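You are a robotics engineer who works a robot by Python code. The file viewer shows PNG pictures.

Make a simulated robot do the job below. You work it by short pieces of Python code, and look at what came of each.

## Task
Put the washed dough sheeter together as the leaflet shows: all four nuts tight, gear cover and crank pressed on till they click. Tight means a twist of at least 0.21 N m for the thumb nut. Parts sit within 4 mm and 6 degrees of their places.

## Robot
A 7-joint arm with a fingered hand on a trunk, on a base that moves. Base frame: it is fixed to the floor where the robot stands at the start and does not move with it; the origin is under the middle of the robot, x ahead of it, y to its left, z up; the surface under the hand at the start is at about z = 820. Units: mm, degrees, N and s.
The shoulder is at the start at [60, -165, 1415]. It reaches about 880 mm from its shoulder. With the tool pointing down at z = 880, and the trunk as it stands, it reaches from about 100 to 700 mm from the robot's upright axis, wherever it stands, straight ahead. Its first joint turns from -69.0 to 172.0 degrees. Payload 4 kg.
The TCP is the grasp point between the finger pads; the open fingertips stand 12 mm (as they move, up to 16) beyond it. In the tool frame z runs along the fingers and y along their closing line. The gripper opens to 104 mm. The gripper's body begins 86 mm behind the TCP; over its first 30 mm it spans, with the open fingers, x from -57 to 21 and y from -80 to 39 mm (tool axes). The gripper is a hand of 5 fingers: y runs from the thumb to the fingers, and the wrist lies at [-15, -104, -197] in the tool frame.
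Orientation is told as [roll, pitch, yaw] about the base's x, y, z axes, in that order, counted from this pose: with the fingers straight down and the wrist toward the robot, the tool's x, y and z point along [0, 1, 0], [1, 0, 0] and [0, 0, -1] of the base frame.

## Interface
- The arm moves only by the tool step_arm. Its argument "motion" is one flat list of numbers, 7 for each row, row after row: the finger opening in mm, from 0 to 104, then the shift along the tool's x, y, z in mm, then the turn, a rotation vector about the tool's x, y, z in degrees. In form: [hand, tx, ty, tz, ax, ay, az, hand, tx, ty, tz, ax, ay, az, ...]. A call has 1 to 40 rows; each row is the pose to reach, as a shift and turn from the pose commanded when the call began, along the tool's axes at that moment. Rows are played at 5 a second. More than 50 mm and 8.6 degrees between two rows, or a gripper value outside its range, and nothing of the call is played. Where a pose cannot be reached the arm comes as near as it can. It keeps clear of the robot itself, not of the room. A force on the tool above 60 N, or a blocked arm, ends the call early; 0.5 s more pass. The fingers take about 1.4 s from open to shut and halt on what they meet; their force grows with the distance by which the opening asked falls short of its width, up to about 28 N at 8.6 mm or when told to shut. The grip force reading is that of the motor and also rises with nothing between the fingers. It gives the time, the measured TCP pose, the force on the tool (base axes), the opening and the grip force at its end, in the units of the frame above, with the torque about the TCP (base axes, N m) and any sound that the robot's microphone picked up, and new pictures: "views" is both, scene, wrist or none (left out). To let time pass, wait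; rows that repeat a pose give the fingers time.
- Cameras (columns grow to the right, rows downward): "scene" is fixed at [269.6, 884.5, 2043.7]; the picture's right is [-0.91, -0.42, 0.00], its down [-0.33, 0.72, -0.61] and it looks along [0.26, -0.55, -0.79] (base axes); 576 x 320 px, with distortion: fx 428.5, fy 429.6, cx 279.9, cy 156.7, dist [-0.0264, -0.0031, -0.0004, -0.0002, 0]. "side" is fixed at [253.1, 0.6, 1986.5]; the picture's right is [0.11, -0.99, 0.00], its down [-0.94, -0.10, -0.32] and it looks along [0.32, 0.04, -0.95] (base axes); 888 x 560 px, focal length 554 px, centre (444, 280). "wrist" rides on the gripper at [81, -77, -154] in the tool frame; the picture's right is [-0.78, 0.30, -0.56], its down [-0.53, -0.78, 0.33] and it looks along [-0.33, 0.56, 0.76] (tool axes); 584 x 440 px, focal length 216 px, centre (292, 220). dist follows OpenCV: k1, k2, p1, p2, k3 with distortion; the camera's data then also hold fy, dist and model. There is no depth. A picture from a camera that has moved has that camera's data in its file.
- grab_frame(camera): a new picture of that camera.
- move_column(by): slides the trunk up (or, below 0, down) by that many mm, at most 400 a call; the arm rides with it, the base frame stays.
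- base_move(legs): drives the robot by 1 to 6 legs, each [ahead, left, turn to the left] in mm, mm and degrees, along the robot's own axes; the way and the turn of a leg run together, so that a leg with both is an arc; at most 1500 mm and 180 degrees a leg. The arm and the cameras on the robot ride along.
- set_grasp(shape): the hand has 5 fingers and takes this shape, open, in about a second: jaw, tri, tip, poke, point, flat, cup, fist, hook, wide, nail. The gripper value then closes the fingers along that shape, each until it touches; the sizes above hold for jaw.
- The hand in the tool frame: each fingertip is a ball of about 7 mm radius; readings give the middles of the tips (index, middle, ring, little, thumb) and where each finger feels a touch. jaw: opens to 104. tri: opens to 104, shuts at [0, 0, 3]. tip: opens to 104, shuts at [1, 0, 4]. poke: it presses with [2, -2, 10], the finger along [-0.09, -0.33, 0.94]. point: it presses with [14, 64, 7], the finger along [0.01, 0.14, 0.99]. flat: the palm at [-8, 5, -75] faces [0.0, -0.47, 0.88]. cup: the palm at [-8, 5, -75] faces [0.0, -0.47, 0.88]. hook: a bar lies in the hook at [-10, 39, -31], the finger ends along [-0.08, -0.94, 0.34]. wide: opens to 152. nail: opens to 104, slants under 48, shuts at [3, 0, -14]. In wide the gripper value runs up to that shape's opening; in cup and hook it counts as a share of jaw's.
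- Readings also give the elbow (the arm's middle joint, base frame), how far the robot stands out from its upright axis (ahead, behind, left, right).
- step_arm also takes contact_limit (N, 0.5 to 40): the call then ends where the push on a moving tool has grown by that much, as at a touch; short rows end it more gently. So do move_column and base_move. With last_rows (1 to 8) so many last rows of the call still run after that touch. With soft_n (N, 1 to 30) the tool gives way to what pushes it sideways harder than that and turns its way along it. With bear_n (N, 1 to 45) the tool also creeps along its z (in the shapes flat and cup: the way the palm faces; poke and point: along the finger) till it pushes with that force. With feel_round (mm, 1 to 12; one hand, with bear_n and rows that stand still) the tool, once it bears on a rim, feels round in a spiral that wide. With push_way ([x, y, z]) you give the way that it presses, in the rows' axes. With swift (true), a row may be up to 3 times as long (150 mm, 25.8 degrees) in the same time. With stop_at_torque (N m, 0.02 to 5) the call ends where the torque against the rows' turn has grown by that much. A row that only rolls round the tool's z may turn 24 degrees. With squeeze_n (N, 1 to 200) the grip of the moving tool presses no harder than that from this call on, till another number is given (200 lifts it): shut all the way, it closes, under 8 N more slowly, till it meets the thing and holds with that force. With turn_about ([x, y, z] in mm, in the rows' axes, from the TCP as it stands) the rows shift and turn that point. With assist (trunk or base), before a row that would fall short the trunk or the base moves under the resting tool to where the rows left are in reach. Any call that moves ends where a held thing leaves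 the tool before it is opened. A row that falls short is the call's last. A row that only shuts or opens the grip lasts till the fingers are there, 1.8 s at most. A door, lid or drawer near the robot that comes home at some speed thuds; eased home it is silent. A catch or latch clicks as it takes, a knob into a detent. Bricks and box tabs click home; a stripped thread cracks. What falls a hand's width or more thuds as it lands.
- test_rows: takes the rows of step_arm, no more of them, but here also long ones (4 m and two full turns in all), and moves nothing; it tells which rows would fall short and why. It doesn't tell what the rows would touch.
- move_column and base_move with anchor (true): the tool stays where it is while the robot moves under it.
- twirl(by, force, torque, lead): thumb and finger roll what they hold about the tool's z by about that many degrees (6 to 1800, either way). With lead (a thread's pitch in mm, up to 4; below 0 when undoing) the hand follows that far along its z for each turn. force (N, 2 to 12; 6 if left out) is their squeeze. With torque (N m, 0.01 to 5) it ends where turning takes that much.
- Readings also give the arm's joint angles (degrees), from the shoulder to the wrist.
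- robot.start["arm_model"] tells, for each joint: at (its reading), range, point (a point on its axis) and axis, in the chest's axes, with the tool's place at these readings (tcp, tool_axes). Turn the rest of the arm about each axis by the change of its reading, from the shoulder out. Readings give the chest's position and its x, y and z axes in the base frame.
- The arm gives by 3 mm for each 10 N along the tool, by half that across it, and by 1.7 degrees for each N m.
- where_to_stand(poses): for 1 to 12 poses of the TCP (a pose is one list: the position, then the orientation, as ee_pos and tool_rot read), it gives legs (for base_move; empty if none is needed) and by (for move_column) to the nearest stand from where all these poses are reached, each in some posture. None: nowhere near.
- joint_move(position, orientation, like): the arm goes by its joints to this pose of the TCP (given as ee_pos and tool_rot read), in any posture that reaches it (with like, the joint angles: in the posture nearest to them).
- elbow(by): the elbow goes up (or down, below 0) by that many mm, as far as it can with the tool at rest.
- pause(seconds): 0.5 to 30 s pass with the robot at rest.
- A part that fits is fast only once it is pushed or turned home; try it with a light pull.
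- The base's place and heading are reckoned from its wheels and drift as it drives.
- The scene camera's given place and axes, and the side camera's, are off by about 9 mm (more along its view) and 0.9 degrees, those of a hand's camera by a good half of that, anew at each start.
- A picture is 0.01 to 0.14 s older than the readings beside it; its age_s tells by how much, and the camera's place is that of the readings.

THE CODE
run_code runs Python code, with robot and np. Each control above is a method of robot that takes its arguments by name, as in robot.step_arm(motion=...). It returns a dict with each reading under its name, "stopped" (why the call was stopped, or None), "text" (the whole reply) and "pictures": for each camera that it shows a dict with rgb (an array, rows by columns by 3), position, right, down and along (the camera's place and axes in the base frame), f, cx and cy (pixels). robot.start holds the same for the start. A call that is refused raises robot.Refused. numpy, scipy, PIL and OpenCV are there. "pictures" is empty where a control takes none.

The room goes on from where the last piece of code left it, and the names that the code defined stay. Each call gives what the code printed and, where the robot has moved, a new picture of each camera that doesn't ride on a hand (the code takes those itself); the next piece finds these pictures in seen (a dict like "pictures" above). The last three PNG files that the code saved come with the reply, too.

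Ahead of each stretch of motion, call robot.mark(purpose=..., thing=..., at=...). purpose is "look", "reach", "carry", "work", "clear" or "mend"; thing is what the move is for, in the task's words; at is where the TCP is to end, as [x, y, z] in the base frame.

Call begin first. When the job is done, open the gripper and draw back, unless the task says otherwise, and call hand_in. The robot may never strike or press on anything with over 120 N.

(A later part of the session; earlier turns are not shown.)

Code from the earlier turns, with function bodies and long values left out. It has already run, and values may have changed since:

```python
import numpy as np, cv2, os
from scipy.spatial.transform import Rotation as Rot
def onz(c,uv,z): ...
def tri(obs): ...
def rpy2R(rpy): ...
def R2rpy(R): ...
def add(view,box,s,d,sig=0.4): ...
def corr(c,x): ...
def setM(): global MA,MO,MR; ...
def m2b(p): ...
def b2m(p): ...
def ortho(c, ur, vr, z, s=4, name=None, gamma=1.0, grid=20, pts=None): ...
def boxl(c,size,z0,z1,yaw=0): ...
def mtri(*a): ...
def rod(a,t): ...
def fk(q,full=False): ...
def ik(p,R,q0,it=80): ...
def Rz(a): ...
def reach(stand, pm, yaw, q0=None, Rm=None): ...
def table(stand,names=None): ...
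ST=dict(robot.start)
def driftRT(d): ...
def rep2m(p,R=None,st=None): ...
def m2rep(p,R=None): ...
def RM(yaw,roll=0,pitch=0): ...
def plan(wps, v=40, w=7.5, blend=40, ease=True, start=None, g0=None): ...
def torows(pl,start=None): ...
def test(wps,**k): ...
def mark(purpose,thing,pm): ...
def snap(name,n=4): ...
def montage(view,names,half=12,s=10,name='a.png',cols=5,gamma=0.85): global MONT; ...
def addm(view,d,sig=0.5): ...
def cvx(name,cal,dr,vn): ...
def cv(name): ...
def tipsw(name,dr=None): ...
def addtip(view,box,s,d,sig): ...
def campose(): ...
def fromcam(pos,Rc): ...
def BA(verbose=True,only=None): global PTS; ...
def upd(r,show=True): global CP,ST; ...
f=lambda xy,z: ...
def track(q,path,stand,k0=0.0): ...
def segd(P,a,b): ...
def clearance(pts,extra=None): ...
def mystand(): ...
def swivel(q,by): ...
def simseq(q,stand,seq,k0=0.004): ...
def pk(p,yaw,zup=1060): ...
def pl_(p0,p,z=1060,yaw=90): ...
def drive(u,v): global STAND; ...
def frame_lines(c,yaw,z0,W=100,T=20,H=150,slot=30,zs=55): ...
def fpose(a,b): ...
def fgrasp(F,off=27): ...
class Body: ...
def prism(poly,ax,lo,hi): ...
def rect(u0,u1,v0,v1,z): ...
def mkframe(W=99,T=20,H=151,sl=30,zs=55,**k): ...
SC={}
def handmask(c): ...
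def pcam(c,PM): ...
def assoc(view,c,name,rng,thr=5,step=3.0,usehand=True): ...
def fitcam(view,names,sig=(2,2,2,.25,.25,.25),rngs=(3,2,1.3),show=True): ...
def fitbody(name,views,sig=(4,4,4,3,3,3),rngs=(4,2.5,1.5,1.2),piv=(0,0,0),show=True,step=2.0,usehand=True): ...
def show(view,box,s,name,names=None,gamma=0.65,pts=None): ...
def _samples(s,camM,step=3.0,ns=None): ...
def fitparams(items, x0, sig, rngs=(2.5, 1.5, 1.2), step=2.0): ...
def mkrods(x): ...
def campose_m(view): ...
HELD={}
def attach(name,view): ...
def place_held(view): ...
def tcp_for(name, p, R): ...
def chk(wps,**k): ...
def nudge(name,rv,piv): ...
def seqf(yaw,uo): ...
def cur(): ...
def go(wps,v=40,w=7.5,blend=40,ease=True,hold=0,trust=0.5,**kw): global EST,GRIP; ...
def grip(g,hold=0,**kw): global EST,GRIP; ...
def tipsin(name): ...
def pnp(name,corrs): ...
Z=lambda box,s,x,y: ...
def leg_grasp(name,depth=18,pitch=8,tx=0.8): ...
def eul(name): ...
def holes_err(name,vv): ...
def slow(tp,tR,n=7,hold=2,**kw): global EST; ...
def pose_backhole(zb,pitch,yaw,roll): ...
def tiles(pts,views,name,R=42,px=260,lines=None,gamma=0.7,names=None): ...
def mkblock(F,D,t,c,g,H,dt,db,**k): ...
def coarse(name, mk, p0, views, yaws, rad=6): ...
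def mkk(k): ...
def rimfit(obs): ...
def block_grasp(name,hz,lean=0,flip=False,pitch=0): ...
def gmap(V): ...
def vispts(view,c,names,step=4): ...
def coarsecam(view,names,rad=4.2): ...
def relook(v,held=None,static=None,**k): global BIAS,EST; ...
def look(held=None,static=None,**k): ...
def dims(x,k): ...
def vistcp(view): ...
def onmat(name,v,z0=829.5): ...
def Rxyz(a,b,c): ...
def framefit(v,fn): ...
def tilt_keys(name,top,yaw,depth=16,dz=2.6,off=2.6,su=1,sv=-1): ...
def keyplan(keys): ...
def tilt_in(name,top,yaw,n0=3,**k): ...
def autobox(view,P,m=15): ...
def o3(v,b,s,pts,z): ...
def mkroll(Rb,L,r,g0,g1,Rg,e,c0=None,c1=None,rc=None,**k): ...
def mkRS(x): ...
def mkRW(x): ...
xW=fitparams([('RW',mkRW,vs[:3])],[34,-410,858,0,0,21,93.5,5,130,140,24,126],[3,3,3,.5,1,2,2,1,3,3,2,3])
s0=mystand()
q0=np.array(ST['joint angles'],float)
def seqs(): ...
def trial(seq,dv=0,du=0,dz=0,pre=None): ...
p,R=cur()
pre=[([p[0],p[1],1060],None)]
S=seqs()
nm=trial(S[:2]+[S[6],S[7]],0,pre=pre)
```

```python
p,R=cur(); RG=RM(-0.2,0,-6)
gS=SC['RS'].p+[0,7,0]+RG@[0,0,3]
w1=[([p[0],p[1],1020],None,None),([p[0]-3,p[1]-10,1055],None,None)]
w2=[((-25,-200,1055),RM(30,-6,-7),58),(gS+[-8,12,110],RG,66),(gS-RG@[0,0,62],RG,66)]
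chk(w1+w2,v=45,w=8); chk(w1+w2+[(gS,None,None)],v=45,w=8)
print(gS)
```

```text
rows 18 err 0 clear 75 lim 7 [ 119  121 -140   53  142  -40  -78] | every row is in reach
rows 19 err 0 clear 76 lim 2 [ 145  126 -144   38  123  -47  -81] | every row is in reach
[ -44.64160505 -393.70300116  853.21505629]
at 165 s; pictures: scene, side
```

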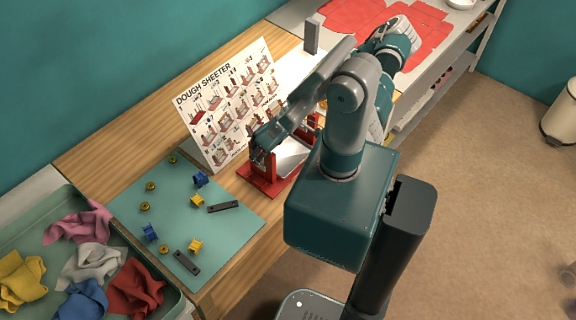

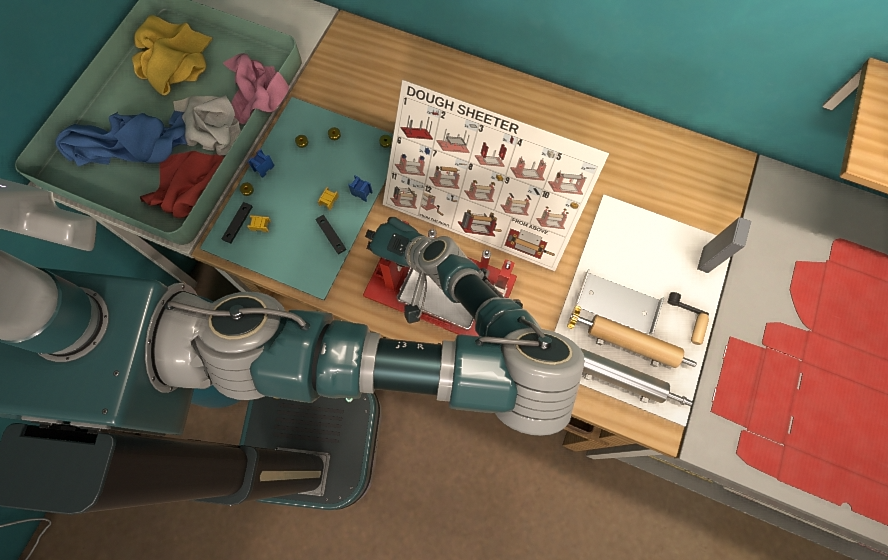

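```python
mark('clear','second white block',[0,105,1050])
r=go([([p[0],p[1],1040],None,None)],v=40)
mark('reach','steel roller',gS)
r=go([([p[0]-3,p[1]-40,1058],RM(85,-18,-7.5),None)]+w2,v=45,w=8,hold=1)
STR=['base','rods','leaf','FA','FB','RS','RW']
v=look(static=STR)
show(v,np.array([100,60,484,440]),3,'a.png',names=STR)
print(ST['fingertips'])
```

```text
t 166.8 stop None | M [  -1.9  110.6 1039.8] [-19.4  -7.8  90.5] F [ 0.1  0.6 -0.3] T [ 0.02 -0.02  0.02] gap 40.7 gf 0.0 q [ 64 103 -94 129 122 -25 -86] elb [-269 -203 1364] {}
t 170.6 stop None | M [ -53.5 -393.1  916. ] [ 0.3 -6.1 -0.4] F [-1.  -0.3  0.9] T [0.01 0.03 0.01] gap 67.5 gf 0.0 q [ 121  125 -134   56  130  -42  -72] elb [-373 -187 1234] {}
W65 cam [-2.   -0.13 -2.07  0.04  0.   -0.01] n 488 med 0.28
  vis TCP [ -55.4 -391.2  915.5] [0.31, -6.12, -0.4] vis-read [-1.2  3.4 -0.3]
[[9.3, 39.4, 3.5], [-8.9, 40.1, 3.8], [-25.5, -7.0, -56.2], [-35.7, -7.5, -61.7], [0.0, -40.3, 2.9]]
at 171 s; pictures: scene, side, a.png
```

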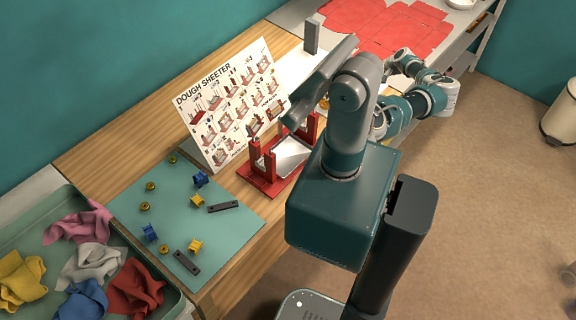

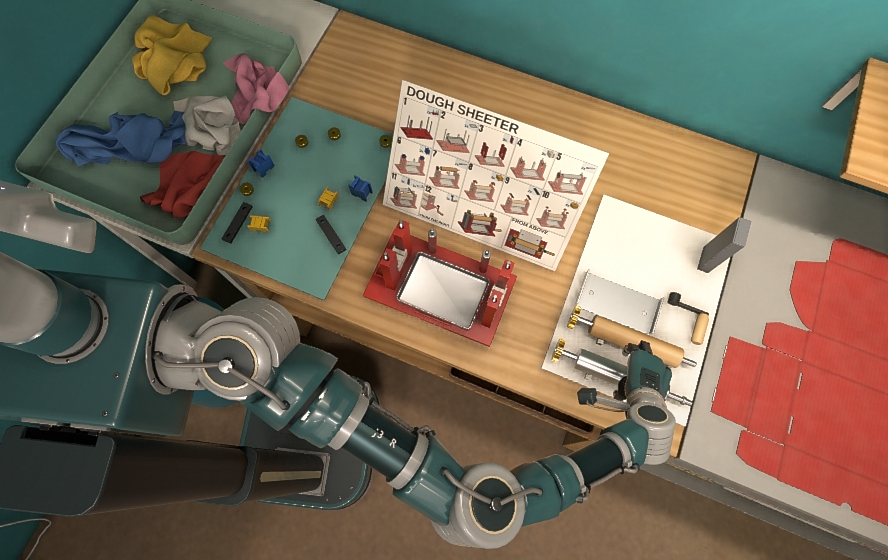

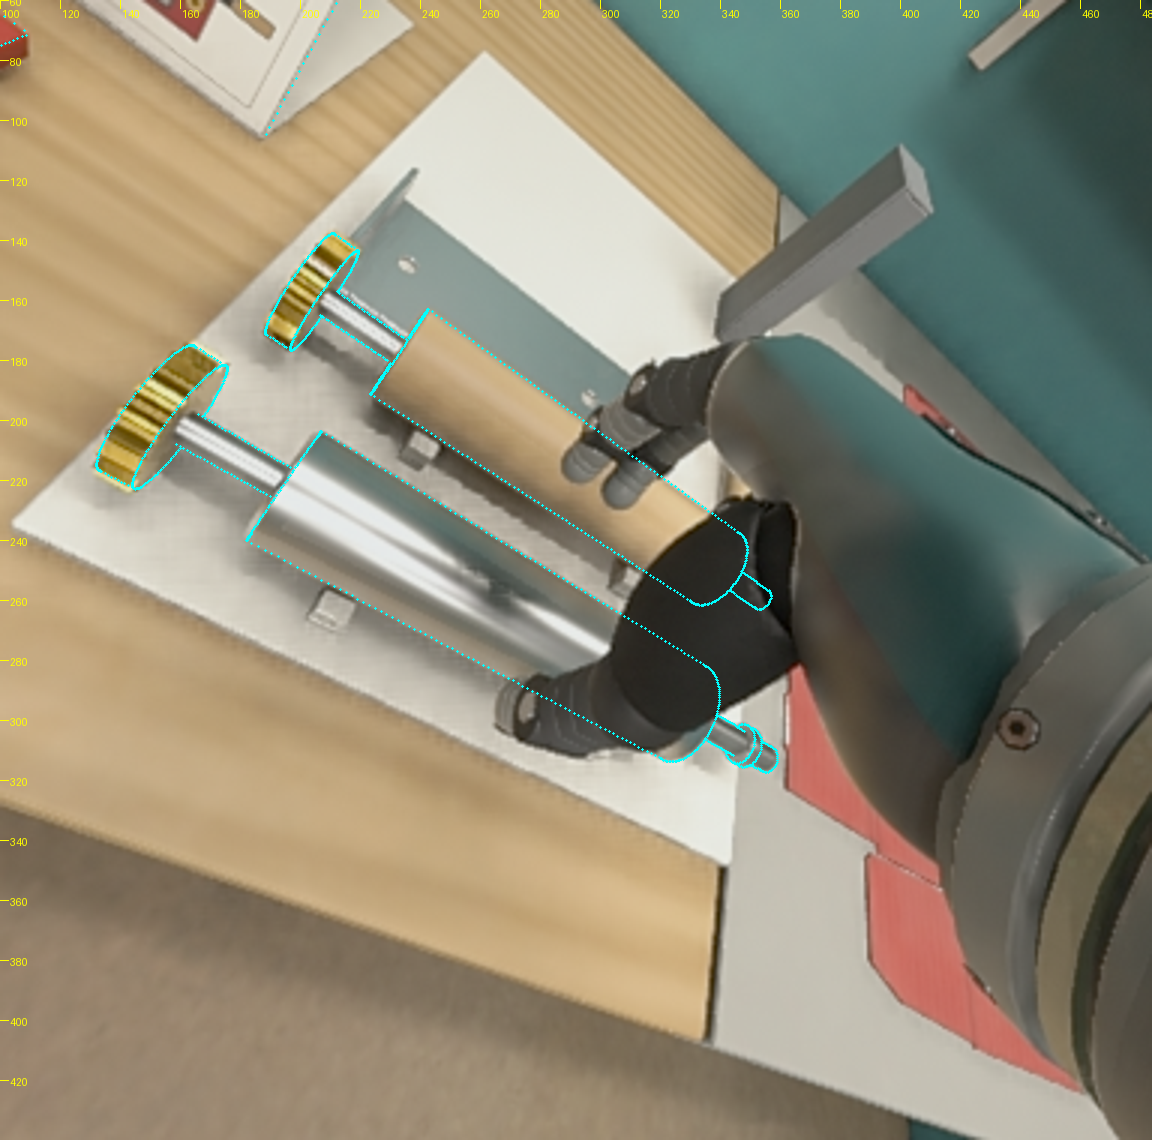

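```python
w=[(gS-RG@[0,0,35],RG,None),(gS,RG,None)]
chk(w,v=20)
r=go(w,v=22,contact_limit=5,hold=1)
v=look(static=STR)
show(v,np.array([100,60,484,440]),3,'a.png',names=STR); print(ST['fingertips'])
```

```text
rows 5 err 0 clear 236 lim 7 [ 146  128 -140   39  117  -48  -79] | every row is in reach
t 174.2 stop None | M [ -42.5 -395.8  853.5] [ 0.1 -5.8 -0.4] F [0.2 0.8 0.1] T [-0.01  0.01  0.  ] gap 67.9 gf 0.1 q [ 147  128 -137   40  113  -50  -78] elb [-327 -161 1169] {}
W66 cam [-2.69  0.68 -3.21 -0.11  0.01 -0.05] n 408 med 0.42
  vis TCP [ -43.  -395.1  853.2] [0.13, -5.9, -0.25] vis-read [-1.   3.5 -0.4]
[[9.3, 39.4, 3.5], [-8.9, 40.1, 3.8], [-25.5, -7.0, -56.2], [-35.7, -7.5, -61.7], [0.0, -40.3, 2.9]]
at 174 s; pictures: scene, side, a.png
```

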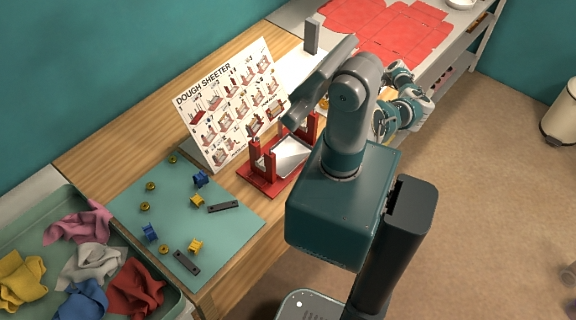

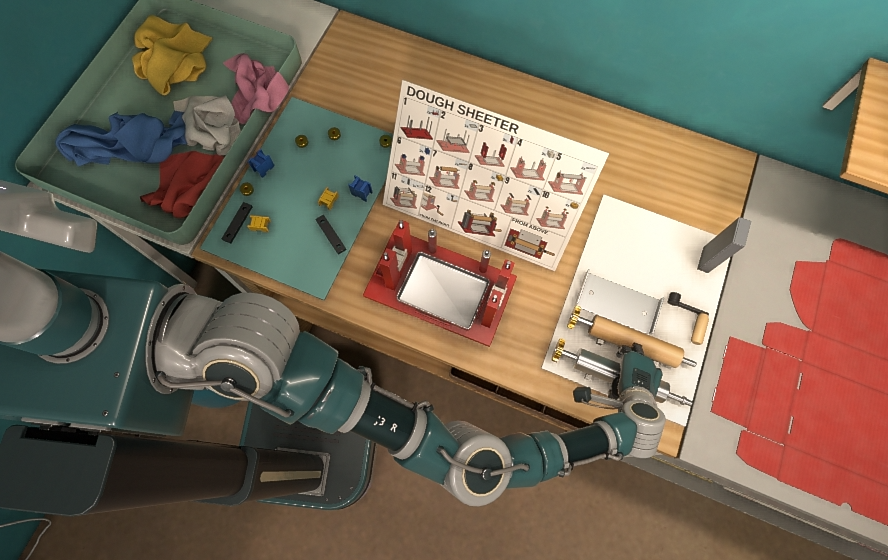

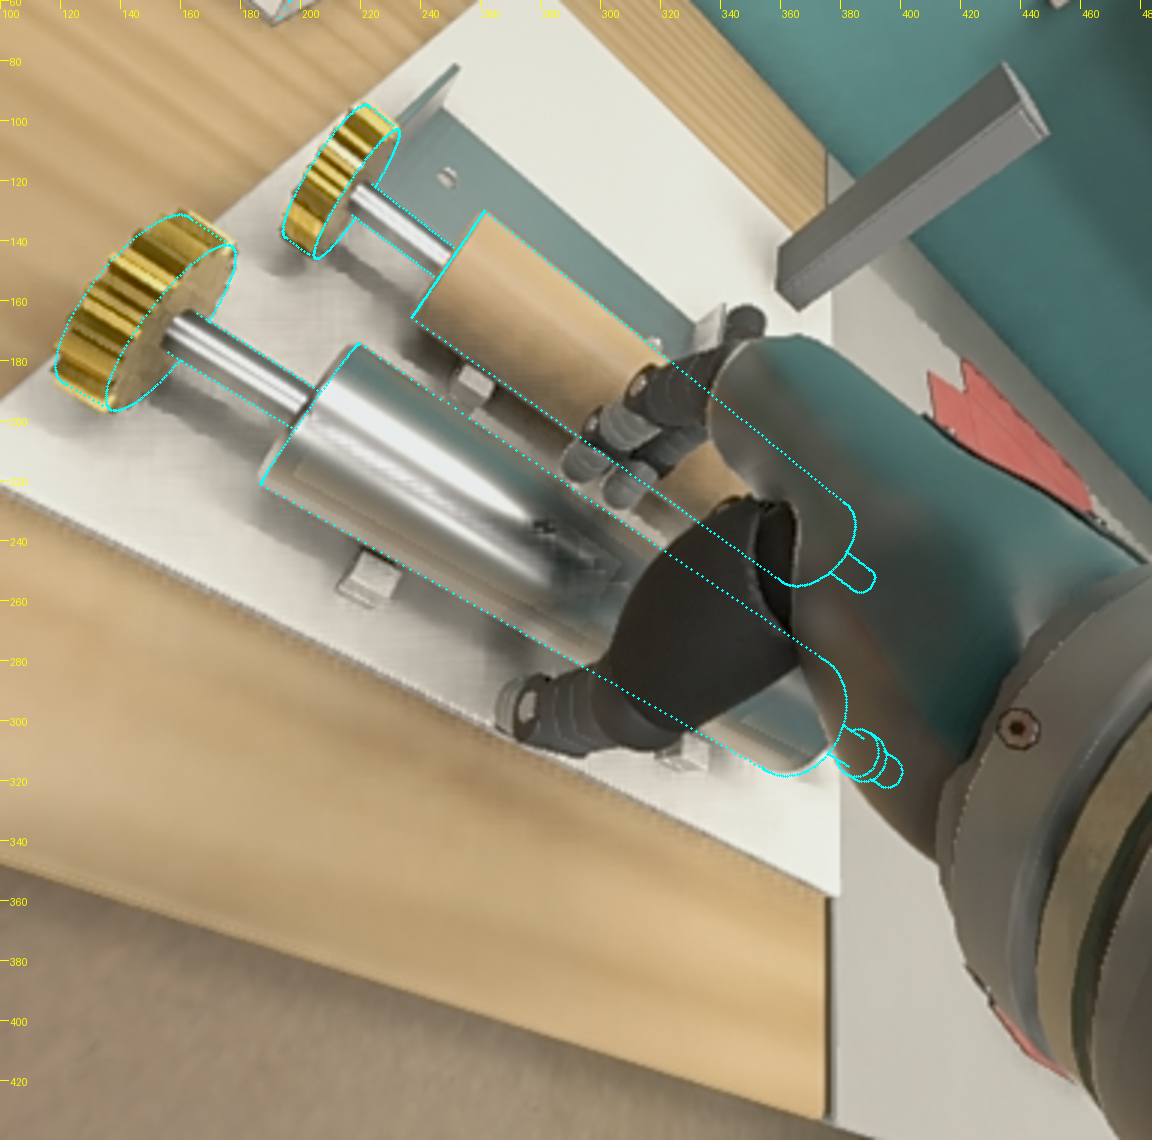

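```python
r=grip(0,squeeze_n=200)
print(ST['fingertips'])
mark('carry','steel roller',[0,6,913])
p,R=cur(); r=slow(p+[0,0,14],R,n=4,hold=3)
HELD.clear(); SC['RS'].p=SC['RS'].p+[0,0,13]
v=look(static=['base','rods','leaf','FA','FB','RW']); fitbody('RS',[v],sig=(3,2,4,3,.01,3),rngs=(5,3,2,1.2)); attach('RS',v)
show(v,np.array([100,60,484,440]),3,'a.png',names=STR); print(ST['fingertips'])
```

```text
t 176.6 stop None | M [ -42.9 -394.6  852.9] [ 0.1 -5.9 -0.2] F [-0.1  2.2  0. ] T [-0.03  0.01  0.02] gap 28.8 gf 28.2 q [ 146  128 -137   40  113  -50  -78] elb [-330 -159 1167] {'mean force': [0.18, 0.27, 0.06], 'touch': [[6.6, 17.9, 3.3], [-9.6, 17.9, 3.7], None, None, [-1.1, -23.7, 2.4]]}
[[8.3, 21.3, 4.4], [-9.8, 21.7, 4.8], [-25.3, -6.9, -63.3], [-36.5, -6.7, -69.0], [-0.7, -28.3, 3.2]]
t 178.6 stop None | M [ -43.9 -394.   867.2] [-0.2 -6.1 -0.2] F [-0.   0.4 -8.9] T [-0.   -0.02  0.04] gap 28.4 gf 28.2 q [ 143  129 -133   45  109  -50  -74] elb [-345 -159 1169] {'mean force': [-0.04, 0.22, -9.23], 'touch': [[7.4, 16.8, 3.0], [-10.4, 17.1, 3.3], None, None, [-1.8, -24.5, 2.4]]}
W67 cam [-1.64  0.98 -3.22  0.02  0.    0.01] n 246 med 0.28
  vis TCP [ -44.6 -394.6  868.1] [-0.14, -6.08, -0.23] vis-read [-1.4  2.5  0.6]
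RS p [ -48.54 -401.09  871.66] rpy [ 0.01 -0.   -0.42] n 252 med 0.24 sd [0.39 0.14 0.71 0.27 0.01 0.15]
[[8.3, 21.3, 4.4], [-9.8, 21.7, 4.8], [-24.4, -4.0, -65.9], [-37.2, -4.7, -70.2], [-0.7, -28.3, 3.2]]
at 179 s; pictures: scene, side, a.png
```

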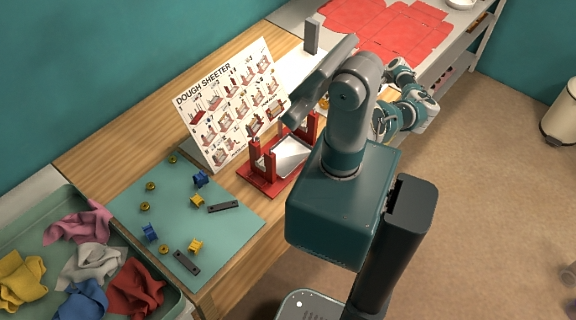

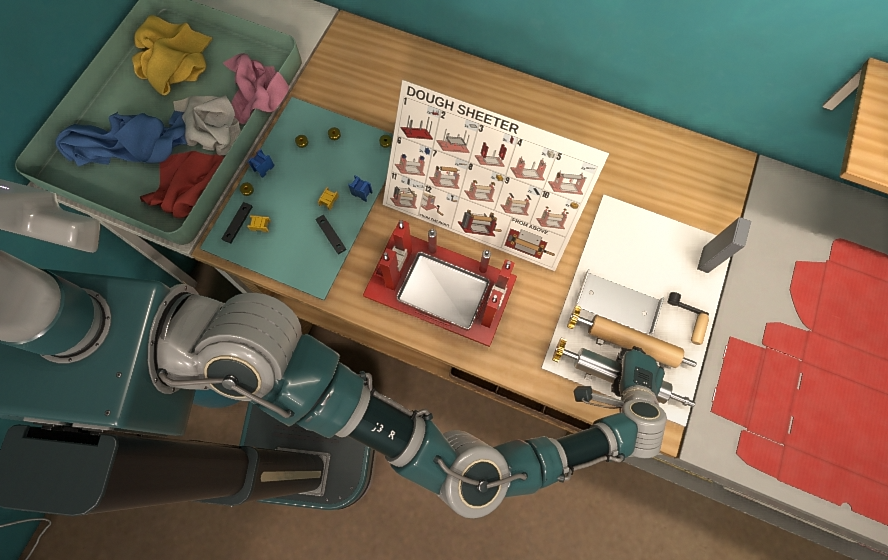

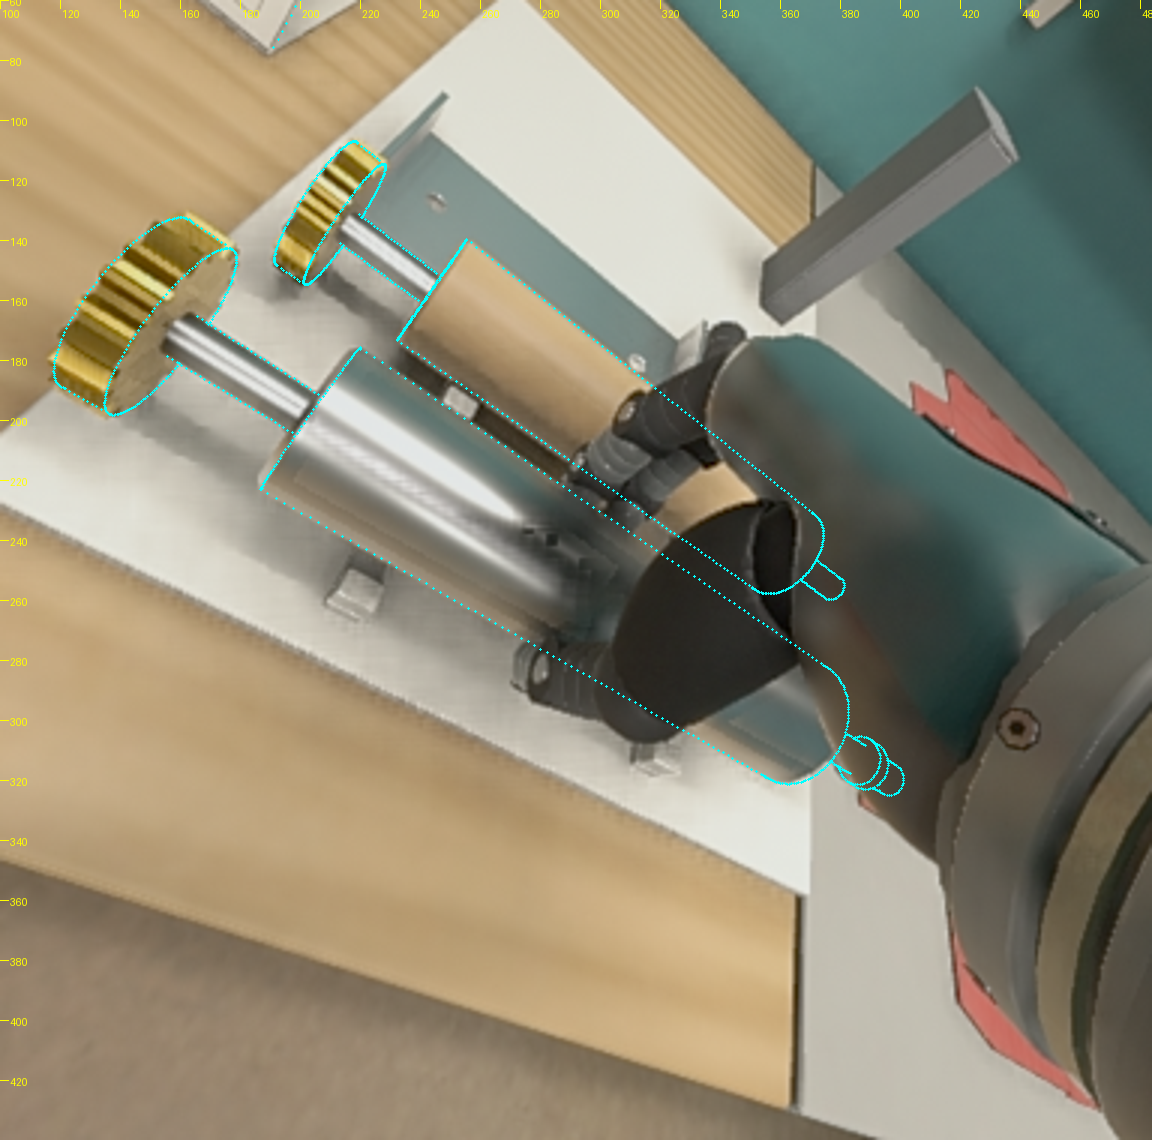

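```python
p,R=cur(); off=R.T@(p-SC['RS'].p); print(off)
RP=RM(0.3,0,6)
def tS(c,R): return np.array(c,float)+R@off
w=[(tS((-48,-398,990),R),R,None),(tS((-25,-310,1056),RM(0,0,-3)),RM(0,0,-3),None),(tS((0,-25,1054),RP),RP,None),(tS((0,0,1030),RP),RP,None)]
chk(w,v=34)
```

```text
[6.49950533 3.55516384 3.91900021]
rows 18 err 0 clear 150 lim 9 [  95  109 -119  135   46  -54   56] | every row is in reach
at 179 s; pictures: scene, side
```

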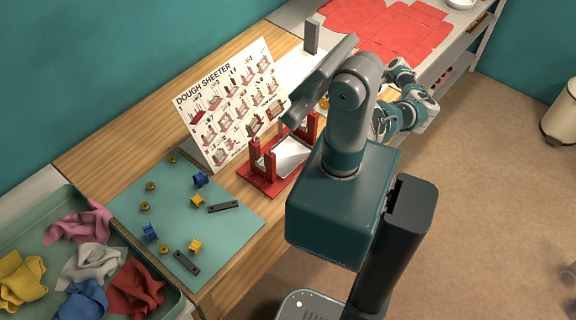

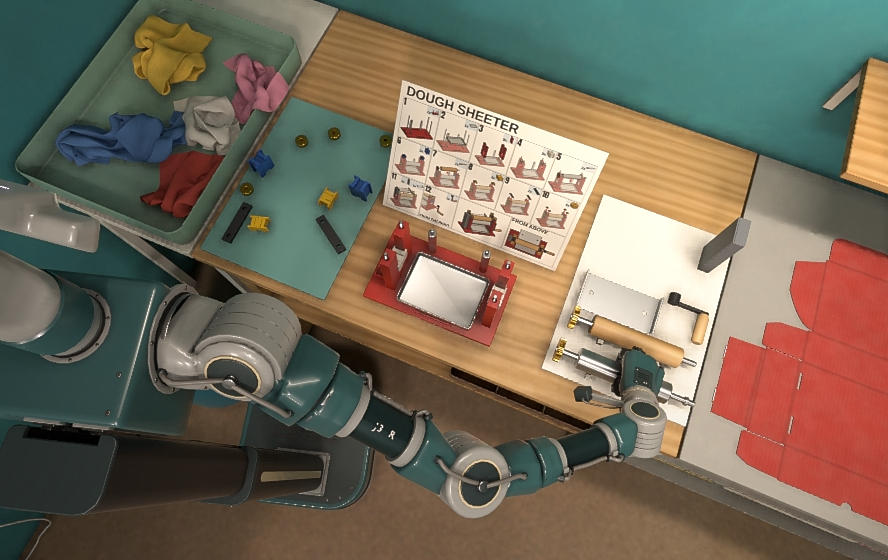

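```python
r=go(w,v=34,hold=2)
STM2=['base','rods','leaf','FA','FB']
v=look('RS',static=STM2,sig=(1.5,1.5,1.5,2,.01,2),rngs=(4,3,2,1.2))
show(v,np.array([60,60,484,440]),2.7,'a.png',names=STM2+['RS','W1','W2']); print(ST['fingertips'])
```

```text
t 183.4 stop None | M [   5.5    6.9 1023.7] [0.1 6.2 0.8] F [ 0.2 -0.2 -9.6] T [ 0.01  0.   -0.02] gap 27.7 gf 28.2 q [ 106  112 -126  134   46  -57   51] elb [-325 -206 1302] {'mean force': [0.48, 0.03, -9.41], 'touch': [[8.7, 16.5, 3.2], [-8.5, 18.2, 2.8], None, None, [-0.3, -25.2, 2.1]]}
W68 cam [-1.36  0.52 -1.73  0.   -0.16 -0.05] n 502 med 0.28
  vis TCP [   6.3    6.  1023.4] [-0.03, 6.19, 0.63] vis-read [-0.4  1.9 -0. ]
RS p [   3.79    0.37 1026.05] rpy [ 1.36 12.24  1.8 ] n 257 med 0.27 sd [0.4  0.14 0.77 0.28 0.01 0.18]
[[9.2, 21.6, 2.8], [-7.7, 22.7, 4.0], [-24.4, -4.0, -65.9], [-37.2, -4.7, -70.2], [0.5, -28.8, 3.8]]
at 183 s; pictures: scene, side, a.png
```

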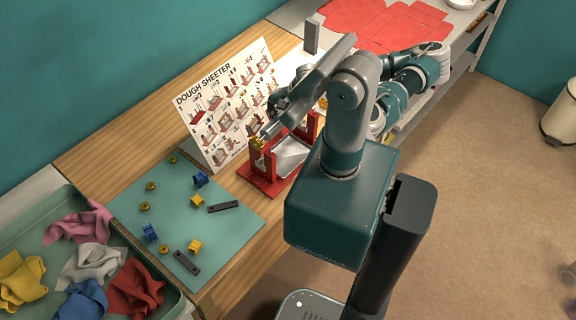

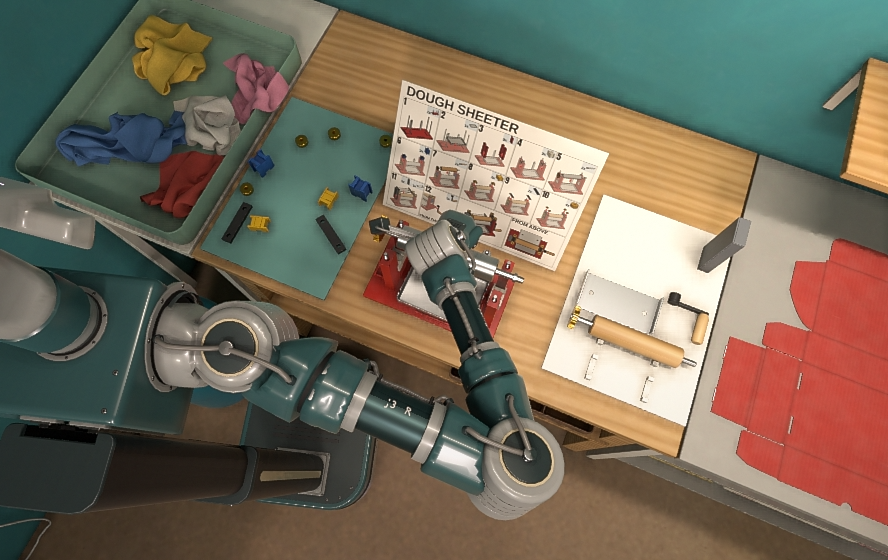

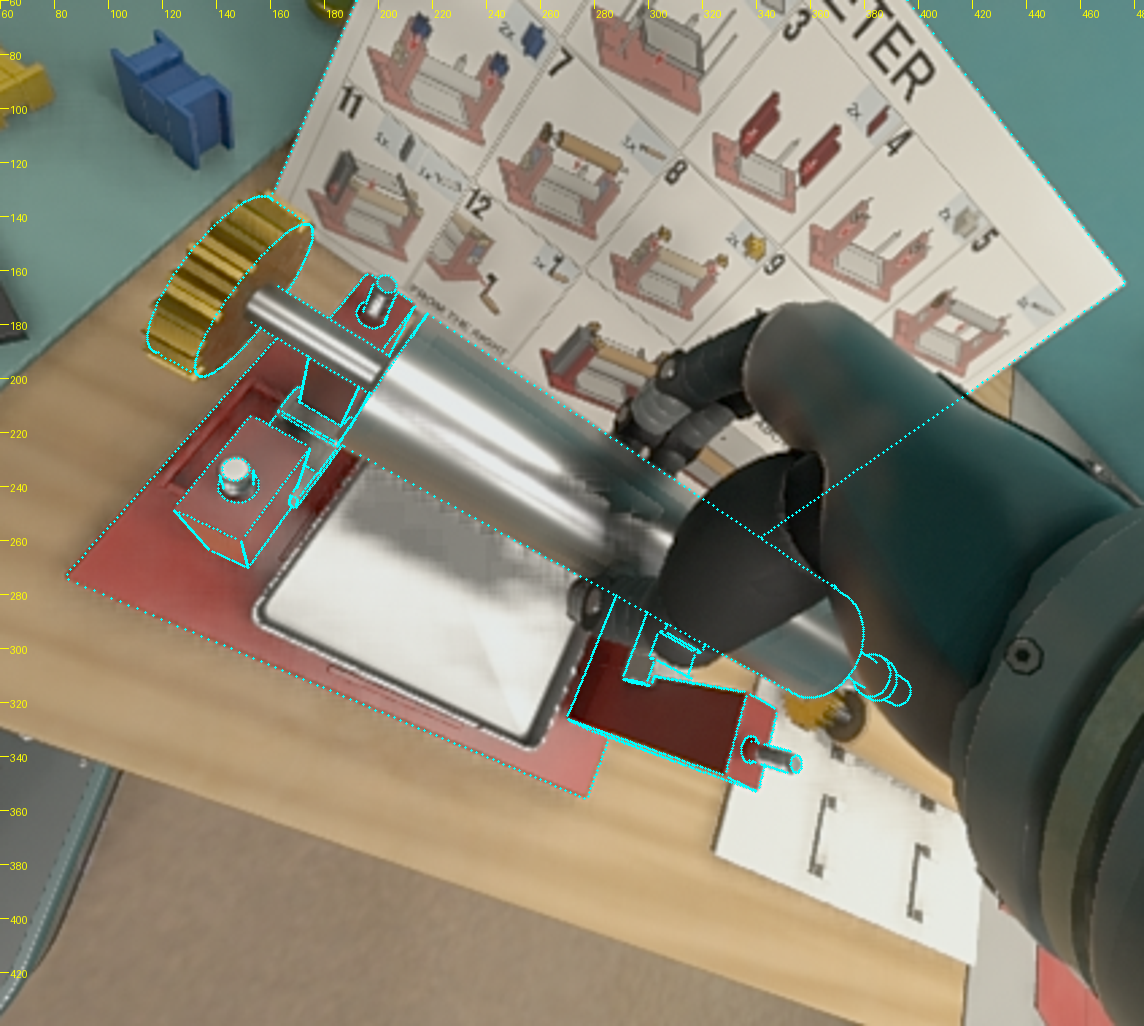

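```python
def axis_to(name,c,ax=(0,1,0)):
    b=SC[name]; a=b.R[:,1]; ax=np.array(ax,float); ax/=np.linalg.norm(ax); D=Rot.from_rotvec(np.cross(a,ax)).as_matrix(); return tcp_for(name,c,D@b.R)
def ends(name):
    b=SC[name]; print(name,'centre',np.round(b.p,1),'L',np.round(b.p+b.R[:,1]*110,1),'R',np.round(b.p-b.R[:,1]*110,1))
p1,R1=axis_to('RS',(-0.1,-0.3,1004)); p2,R2=axis_to('RS',(-0.1,-0.3,944))
r=go([(p1,R1,None),(p2,R2,None)],v=20,blend=10,hold=2,contact_limit=6)
v=look('RS',static=STM2,sig=(1.5,1.5,1.5,2,.01,2),rngs=(3,2,1.2)); ends('RS')
show(v,np.array([60,60,484,440]),2.7,'a.png',names=STM2+['RS','W1','W2']); print(ST['fingertips'])
```

```text
t 187.2 stop None | M [  1.5   5.6 943. ] [-1.4  6.3 -1.2] F [ 0.3  0.9 -8.6] T [ 0.   -0.05 -0.05] gap 28.1 gf 28.5 q [  85   99 -127  128   25  -46   77] elb [-255 -206 1330] {'mean force': [-0.27, -0.08, -9.12], 'touch': [[8.7, 17.0, 2.3], [-10.1, 17.9, 2.8], None, None, [0.3, -24.8, 2.8]]}
W69 cam [-1.49  1.25 -2.04 -0.02 -0.23 -0.12] n 511 med 0.28
  vis TCP [  2.3   4.9 942.8] [-1.47, 6.21, -1.28] vis-read [ 0.1  1.5 -0.1]
RS p [ -0.87  -0.34 947.21] rpy [-2.21 12.25 -1.92] n 161 med 0.4 sd [0.78 0.24 1.85 0.71 0.01 0.36]
RS centre [ -0.9  -0.3 947.2] L [  1.9 109.6 943.1] R [  -3.7 -110.2  951.4]
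[[9.2, 21.6, 2.8], [-9.8, 20.1, 2.9], [-24.4, -4.0, -65.9], [-37.2, -4.7, -70.2], [1.7, -28.8, 3.1]]
at 187 s; pictures: scene, side, a.png
```

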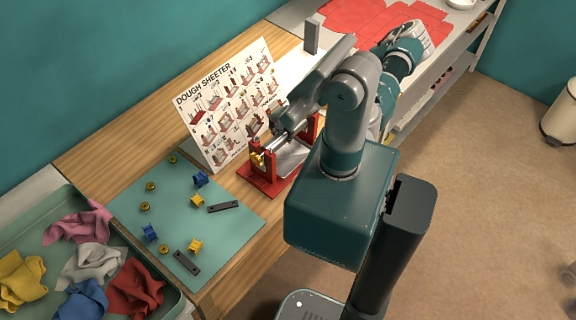

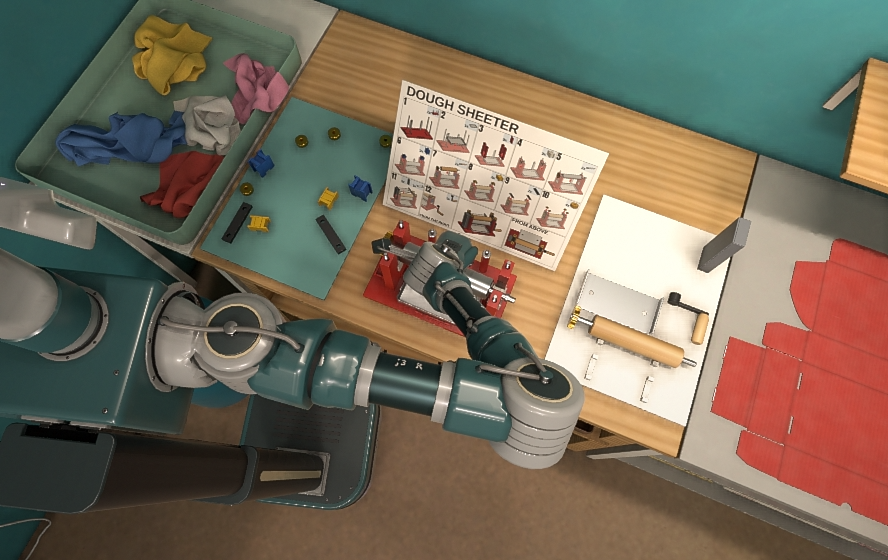

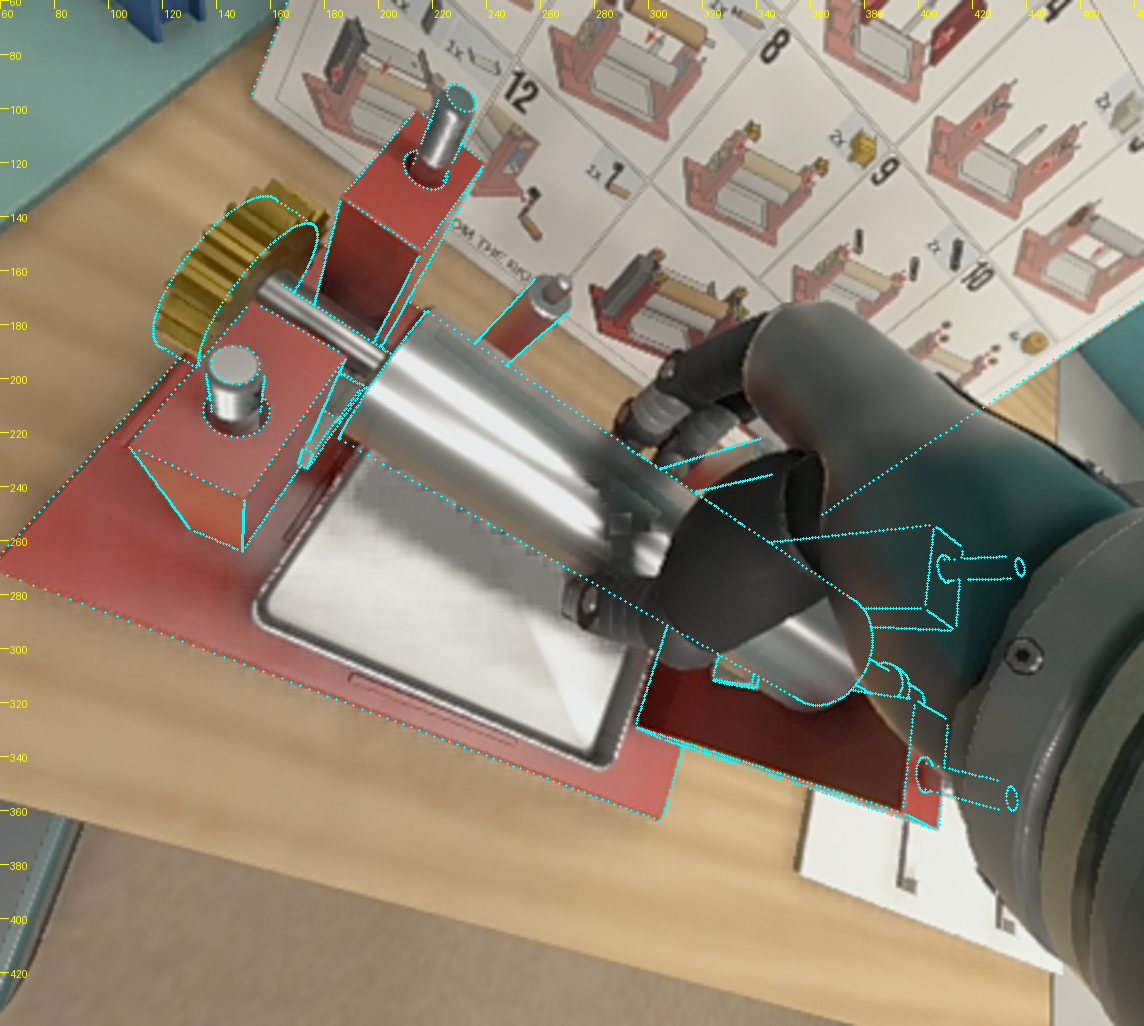

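```python
nudge('RS',(0,0,-1.6),(0,0,0)); fitbody('RS',[v],sig=(2,1.5,1.5,2,.01,3),rngs=(5,3,2,1.2)); attach('RS',v); ends('RS')
show(v,np.array([60,60,484,440]),2.7,'a.png',names=['RS'])
v=look('RS',static=STM2,sig=(2,1.5,1.5,2,.01,3),rngs=(5,3,2,1.2)); ends('RS')
show(v,np.array([60,60,484,440]),2.7,'b.png',names=['RS'])
```

```text
RS p [ -0.94  -0.28 946.8 ] rpy [-1.01 12.27 -3.03] n 207 med 0.34 sd [0.5  0.14 1.03 0.41 0.01 0.21]
RS centre [ -0.9  -0.3 946.8] L [  4.5 109.6 944.9] R [  -6.3 -110.1  948.7]
W70 cam [-1.48  1.25 -2.04 -0.02 -0.23 -0.12] n 499 med 0.27
  vis TCP [  2.3   4.9 942.8] [-1.47, 6.21, -1.28] vis-read [ 0.1  1.5 -0.1]
RS p [ -0.84  -0.27 946.5 ] rpy [-0.89 12.28 -3.02] n 210 med 0.37 sd [0.5  0.13 0.99 0.39 0.01 0.21]
RS centre [ -0.8  -0.3 946.5] L [  4.6 109.6 944.8] R [  -6.3 -110.1  948.2]
at 187 s; pictures: a.png, b.png
```

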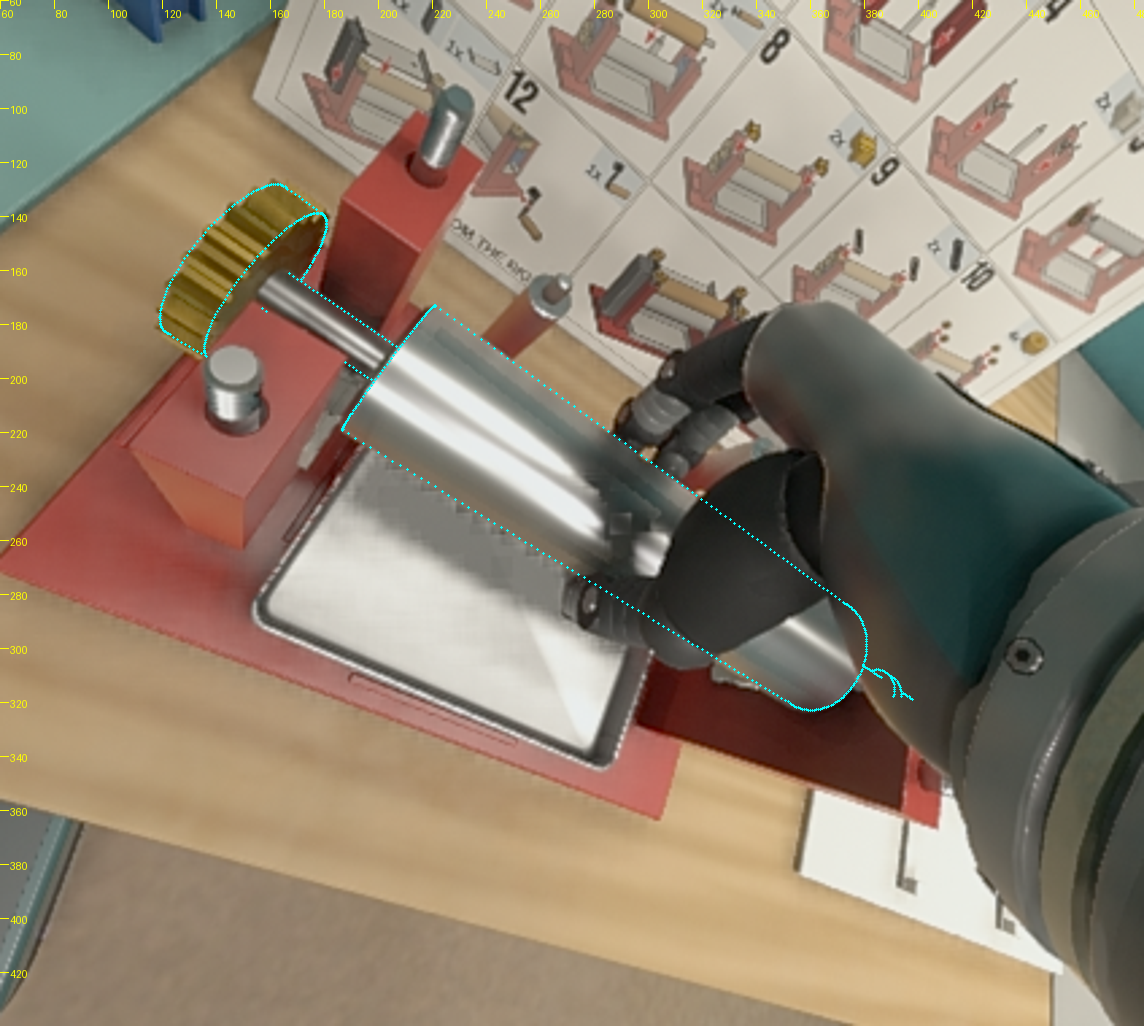

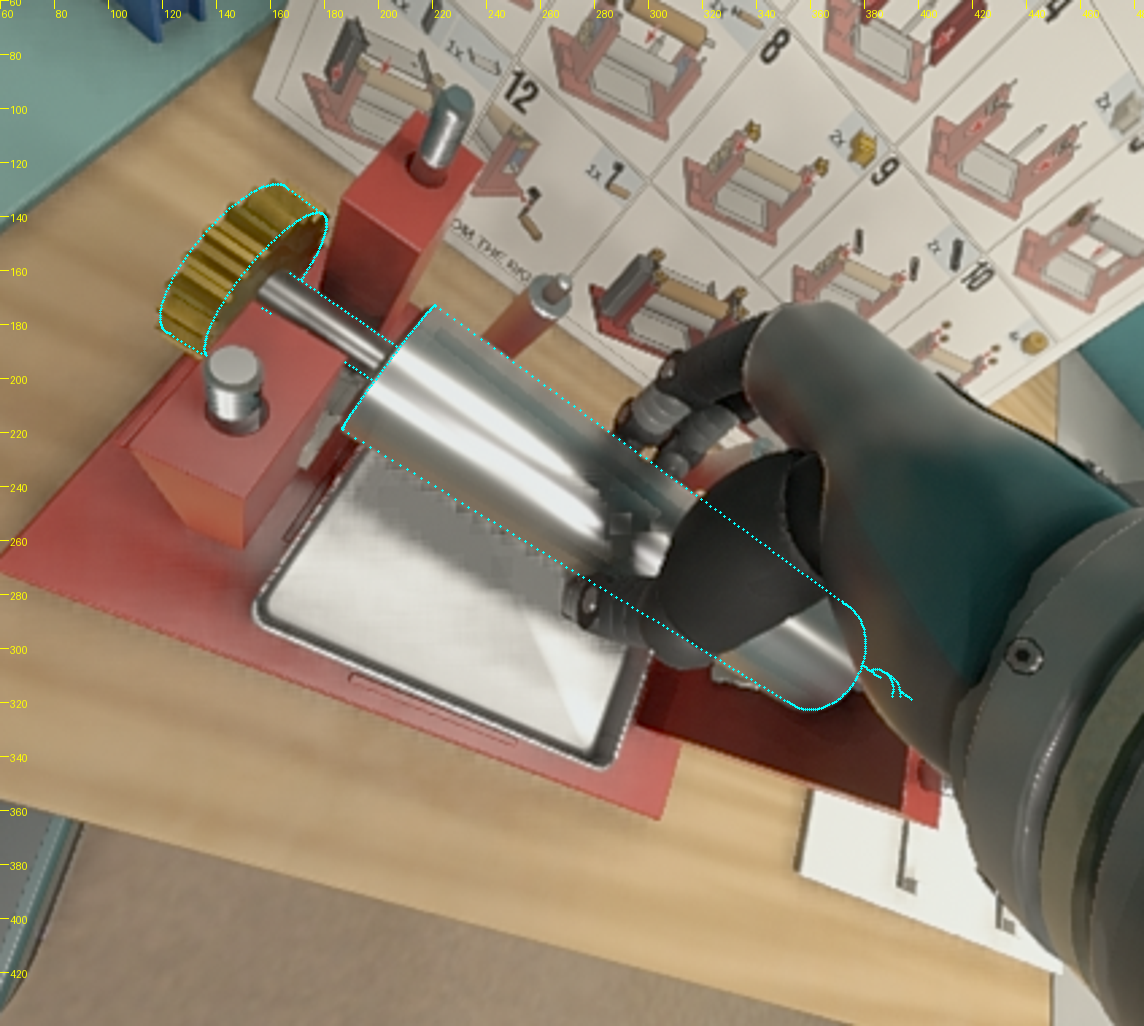

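```python
p1,R1=axis_to('RS',(-0.1,-0.3,926),ax=(np.sin(np.radians(0.8)),1,0))
r=slow(p1,R1,n=6,hold=3,contact_limit=5)
v=look('RS',static=STM2,sig=(2,1.5,1.5,2,.01,3),rngs=(5,3,2,1.2)); ends('RS')
show(v,np.array([60,60,484,440]),2.7,'a.png',names=['RS','W1','W2']); print(ST['fingertips'])
```

```text
t 189.2 stop None | M [  2.8   5.3 920.1] [-0.5  6.4  0.9] F [ 0.3 -0.  -9.5] T [-0.01 -0.01  0.  ] gap 28.0 gf 27.6 q [  81   96 -128  124   20  -41   82] elb [-234 -197 1336] {'mean force': [-0.04, 0.19, -9.48], 'touch': [[9.0, 17.4, 2.5], [-10.4, 17.2, 1.0], None, None, [1.5, -25.2, 3.3]]}
W71 cam [-1.97  0.56 -2.29  0.13 -0.13 -0.05] n 503 med 0.25
  vis TCP [  2.7   5.7 920.2] [-0.62, 6.34, 0.82] vis-read [-0.2  2.1  0. ]
RS p [ -0.49   0.39 923.18] rpy [-0.39 12.42 -0.62] n 148 med 0.32 sd [0.56 0.21 1.43 0.54 0.01 0.23]
RS centre [ -0.5   0.4 923.2] L [  0.5 110.4 922.4] R [  -1.5 -109.6  923.9]
[[9.2, 21.6, 2.8], [-9.8, 20.1, 2.9], [-24.4, -4.0, -65.9], [-37.2, -4.7, -70.2], [1.0, -29.5, 3.1]]
at 189 s; pictures: scene, side, a.png
```

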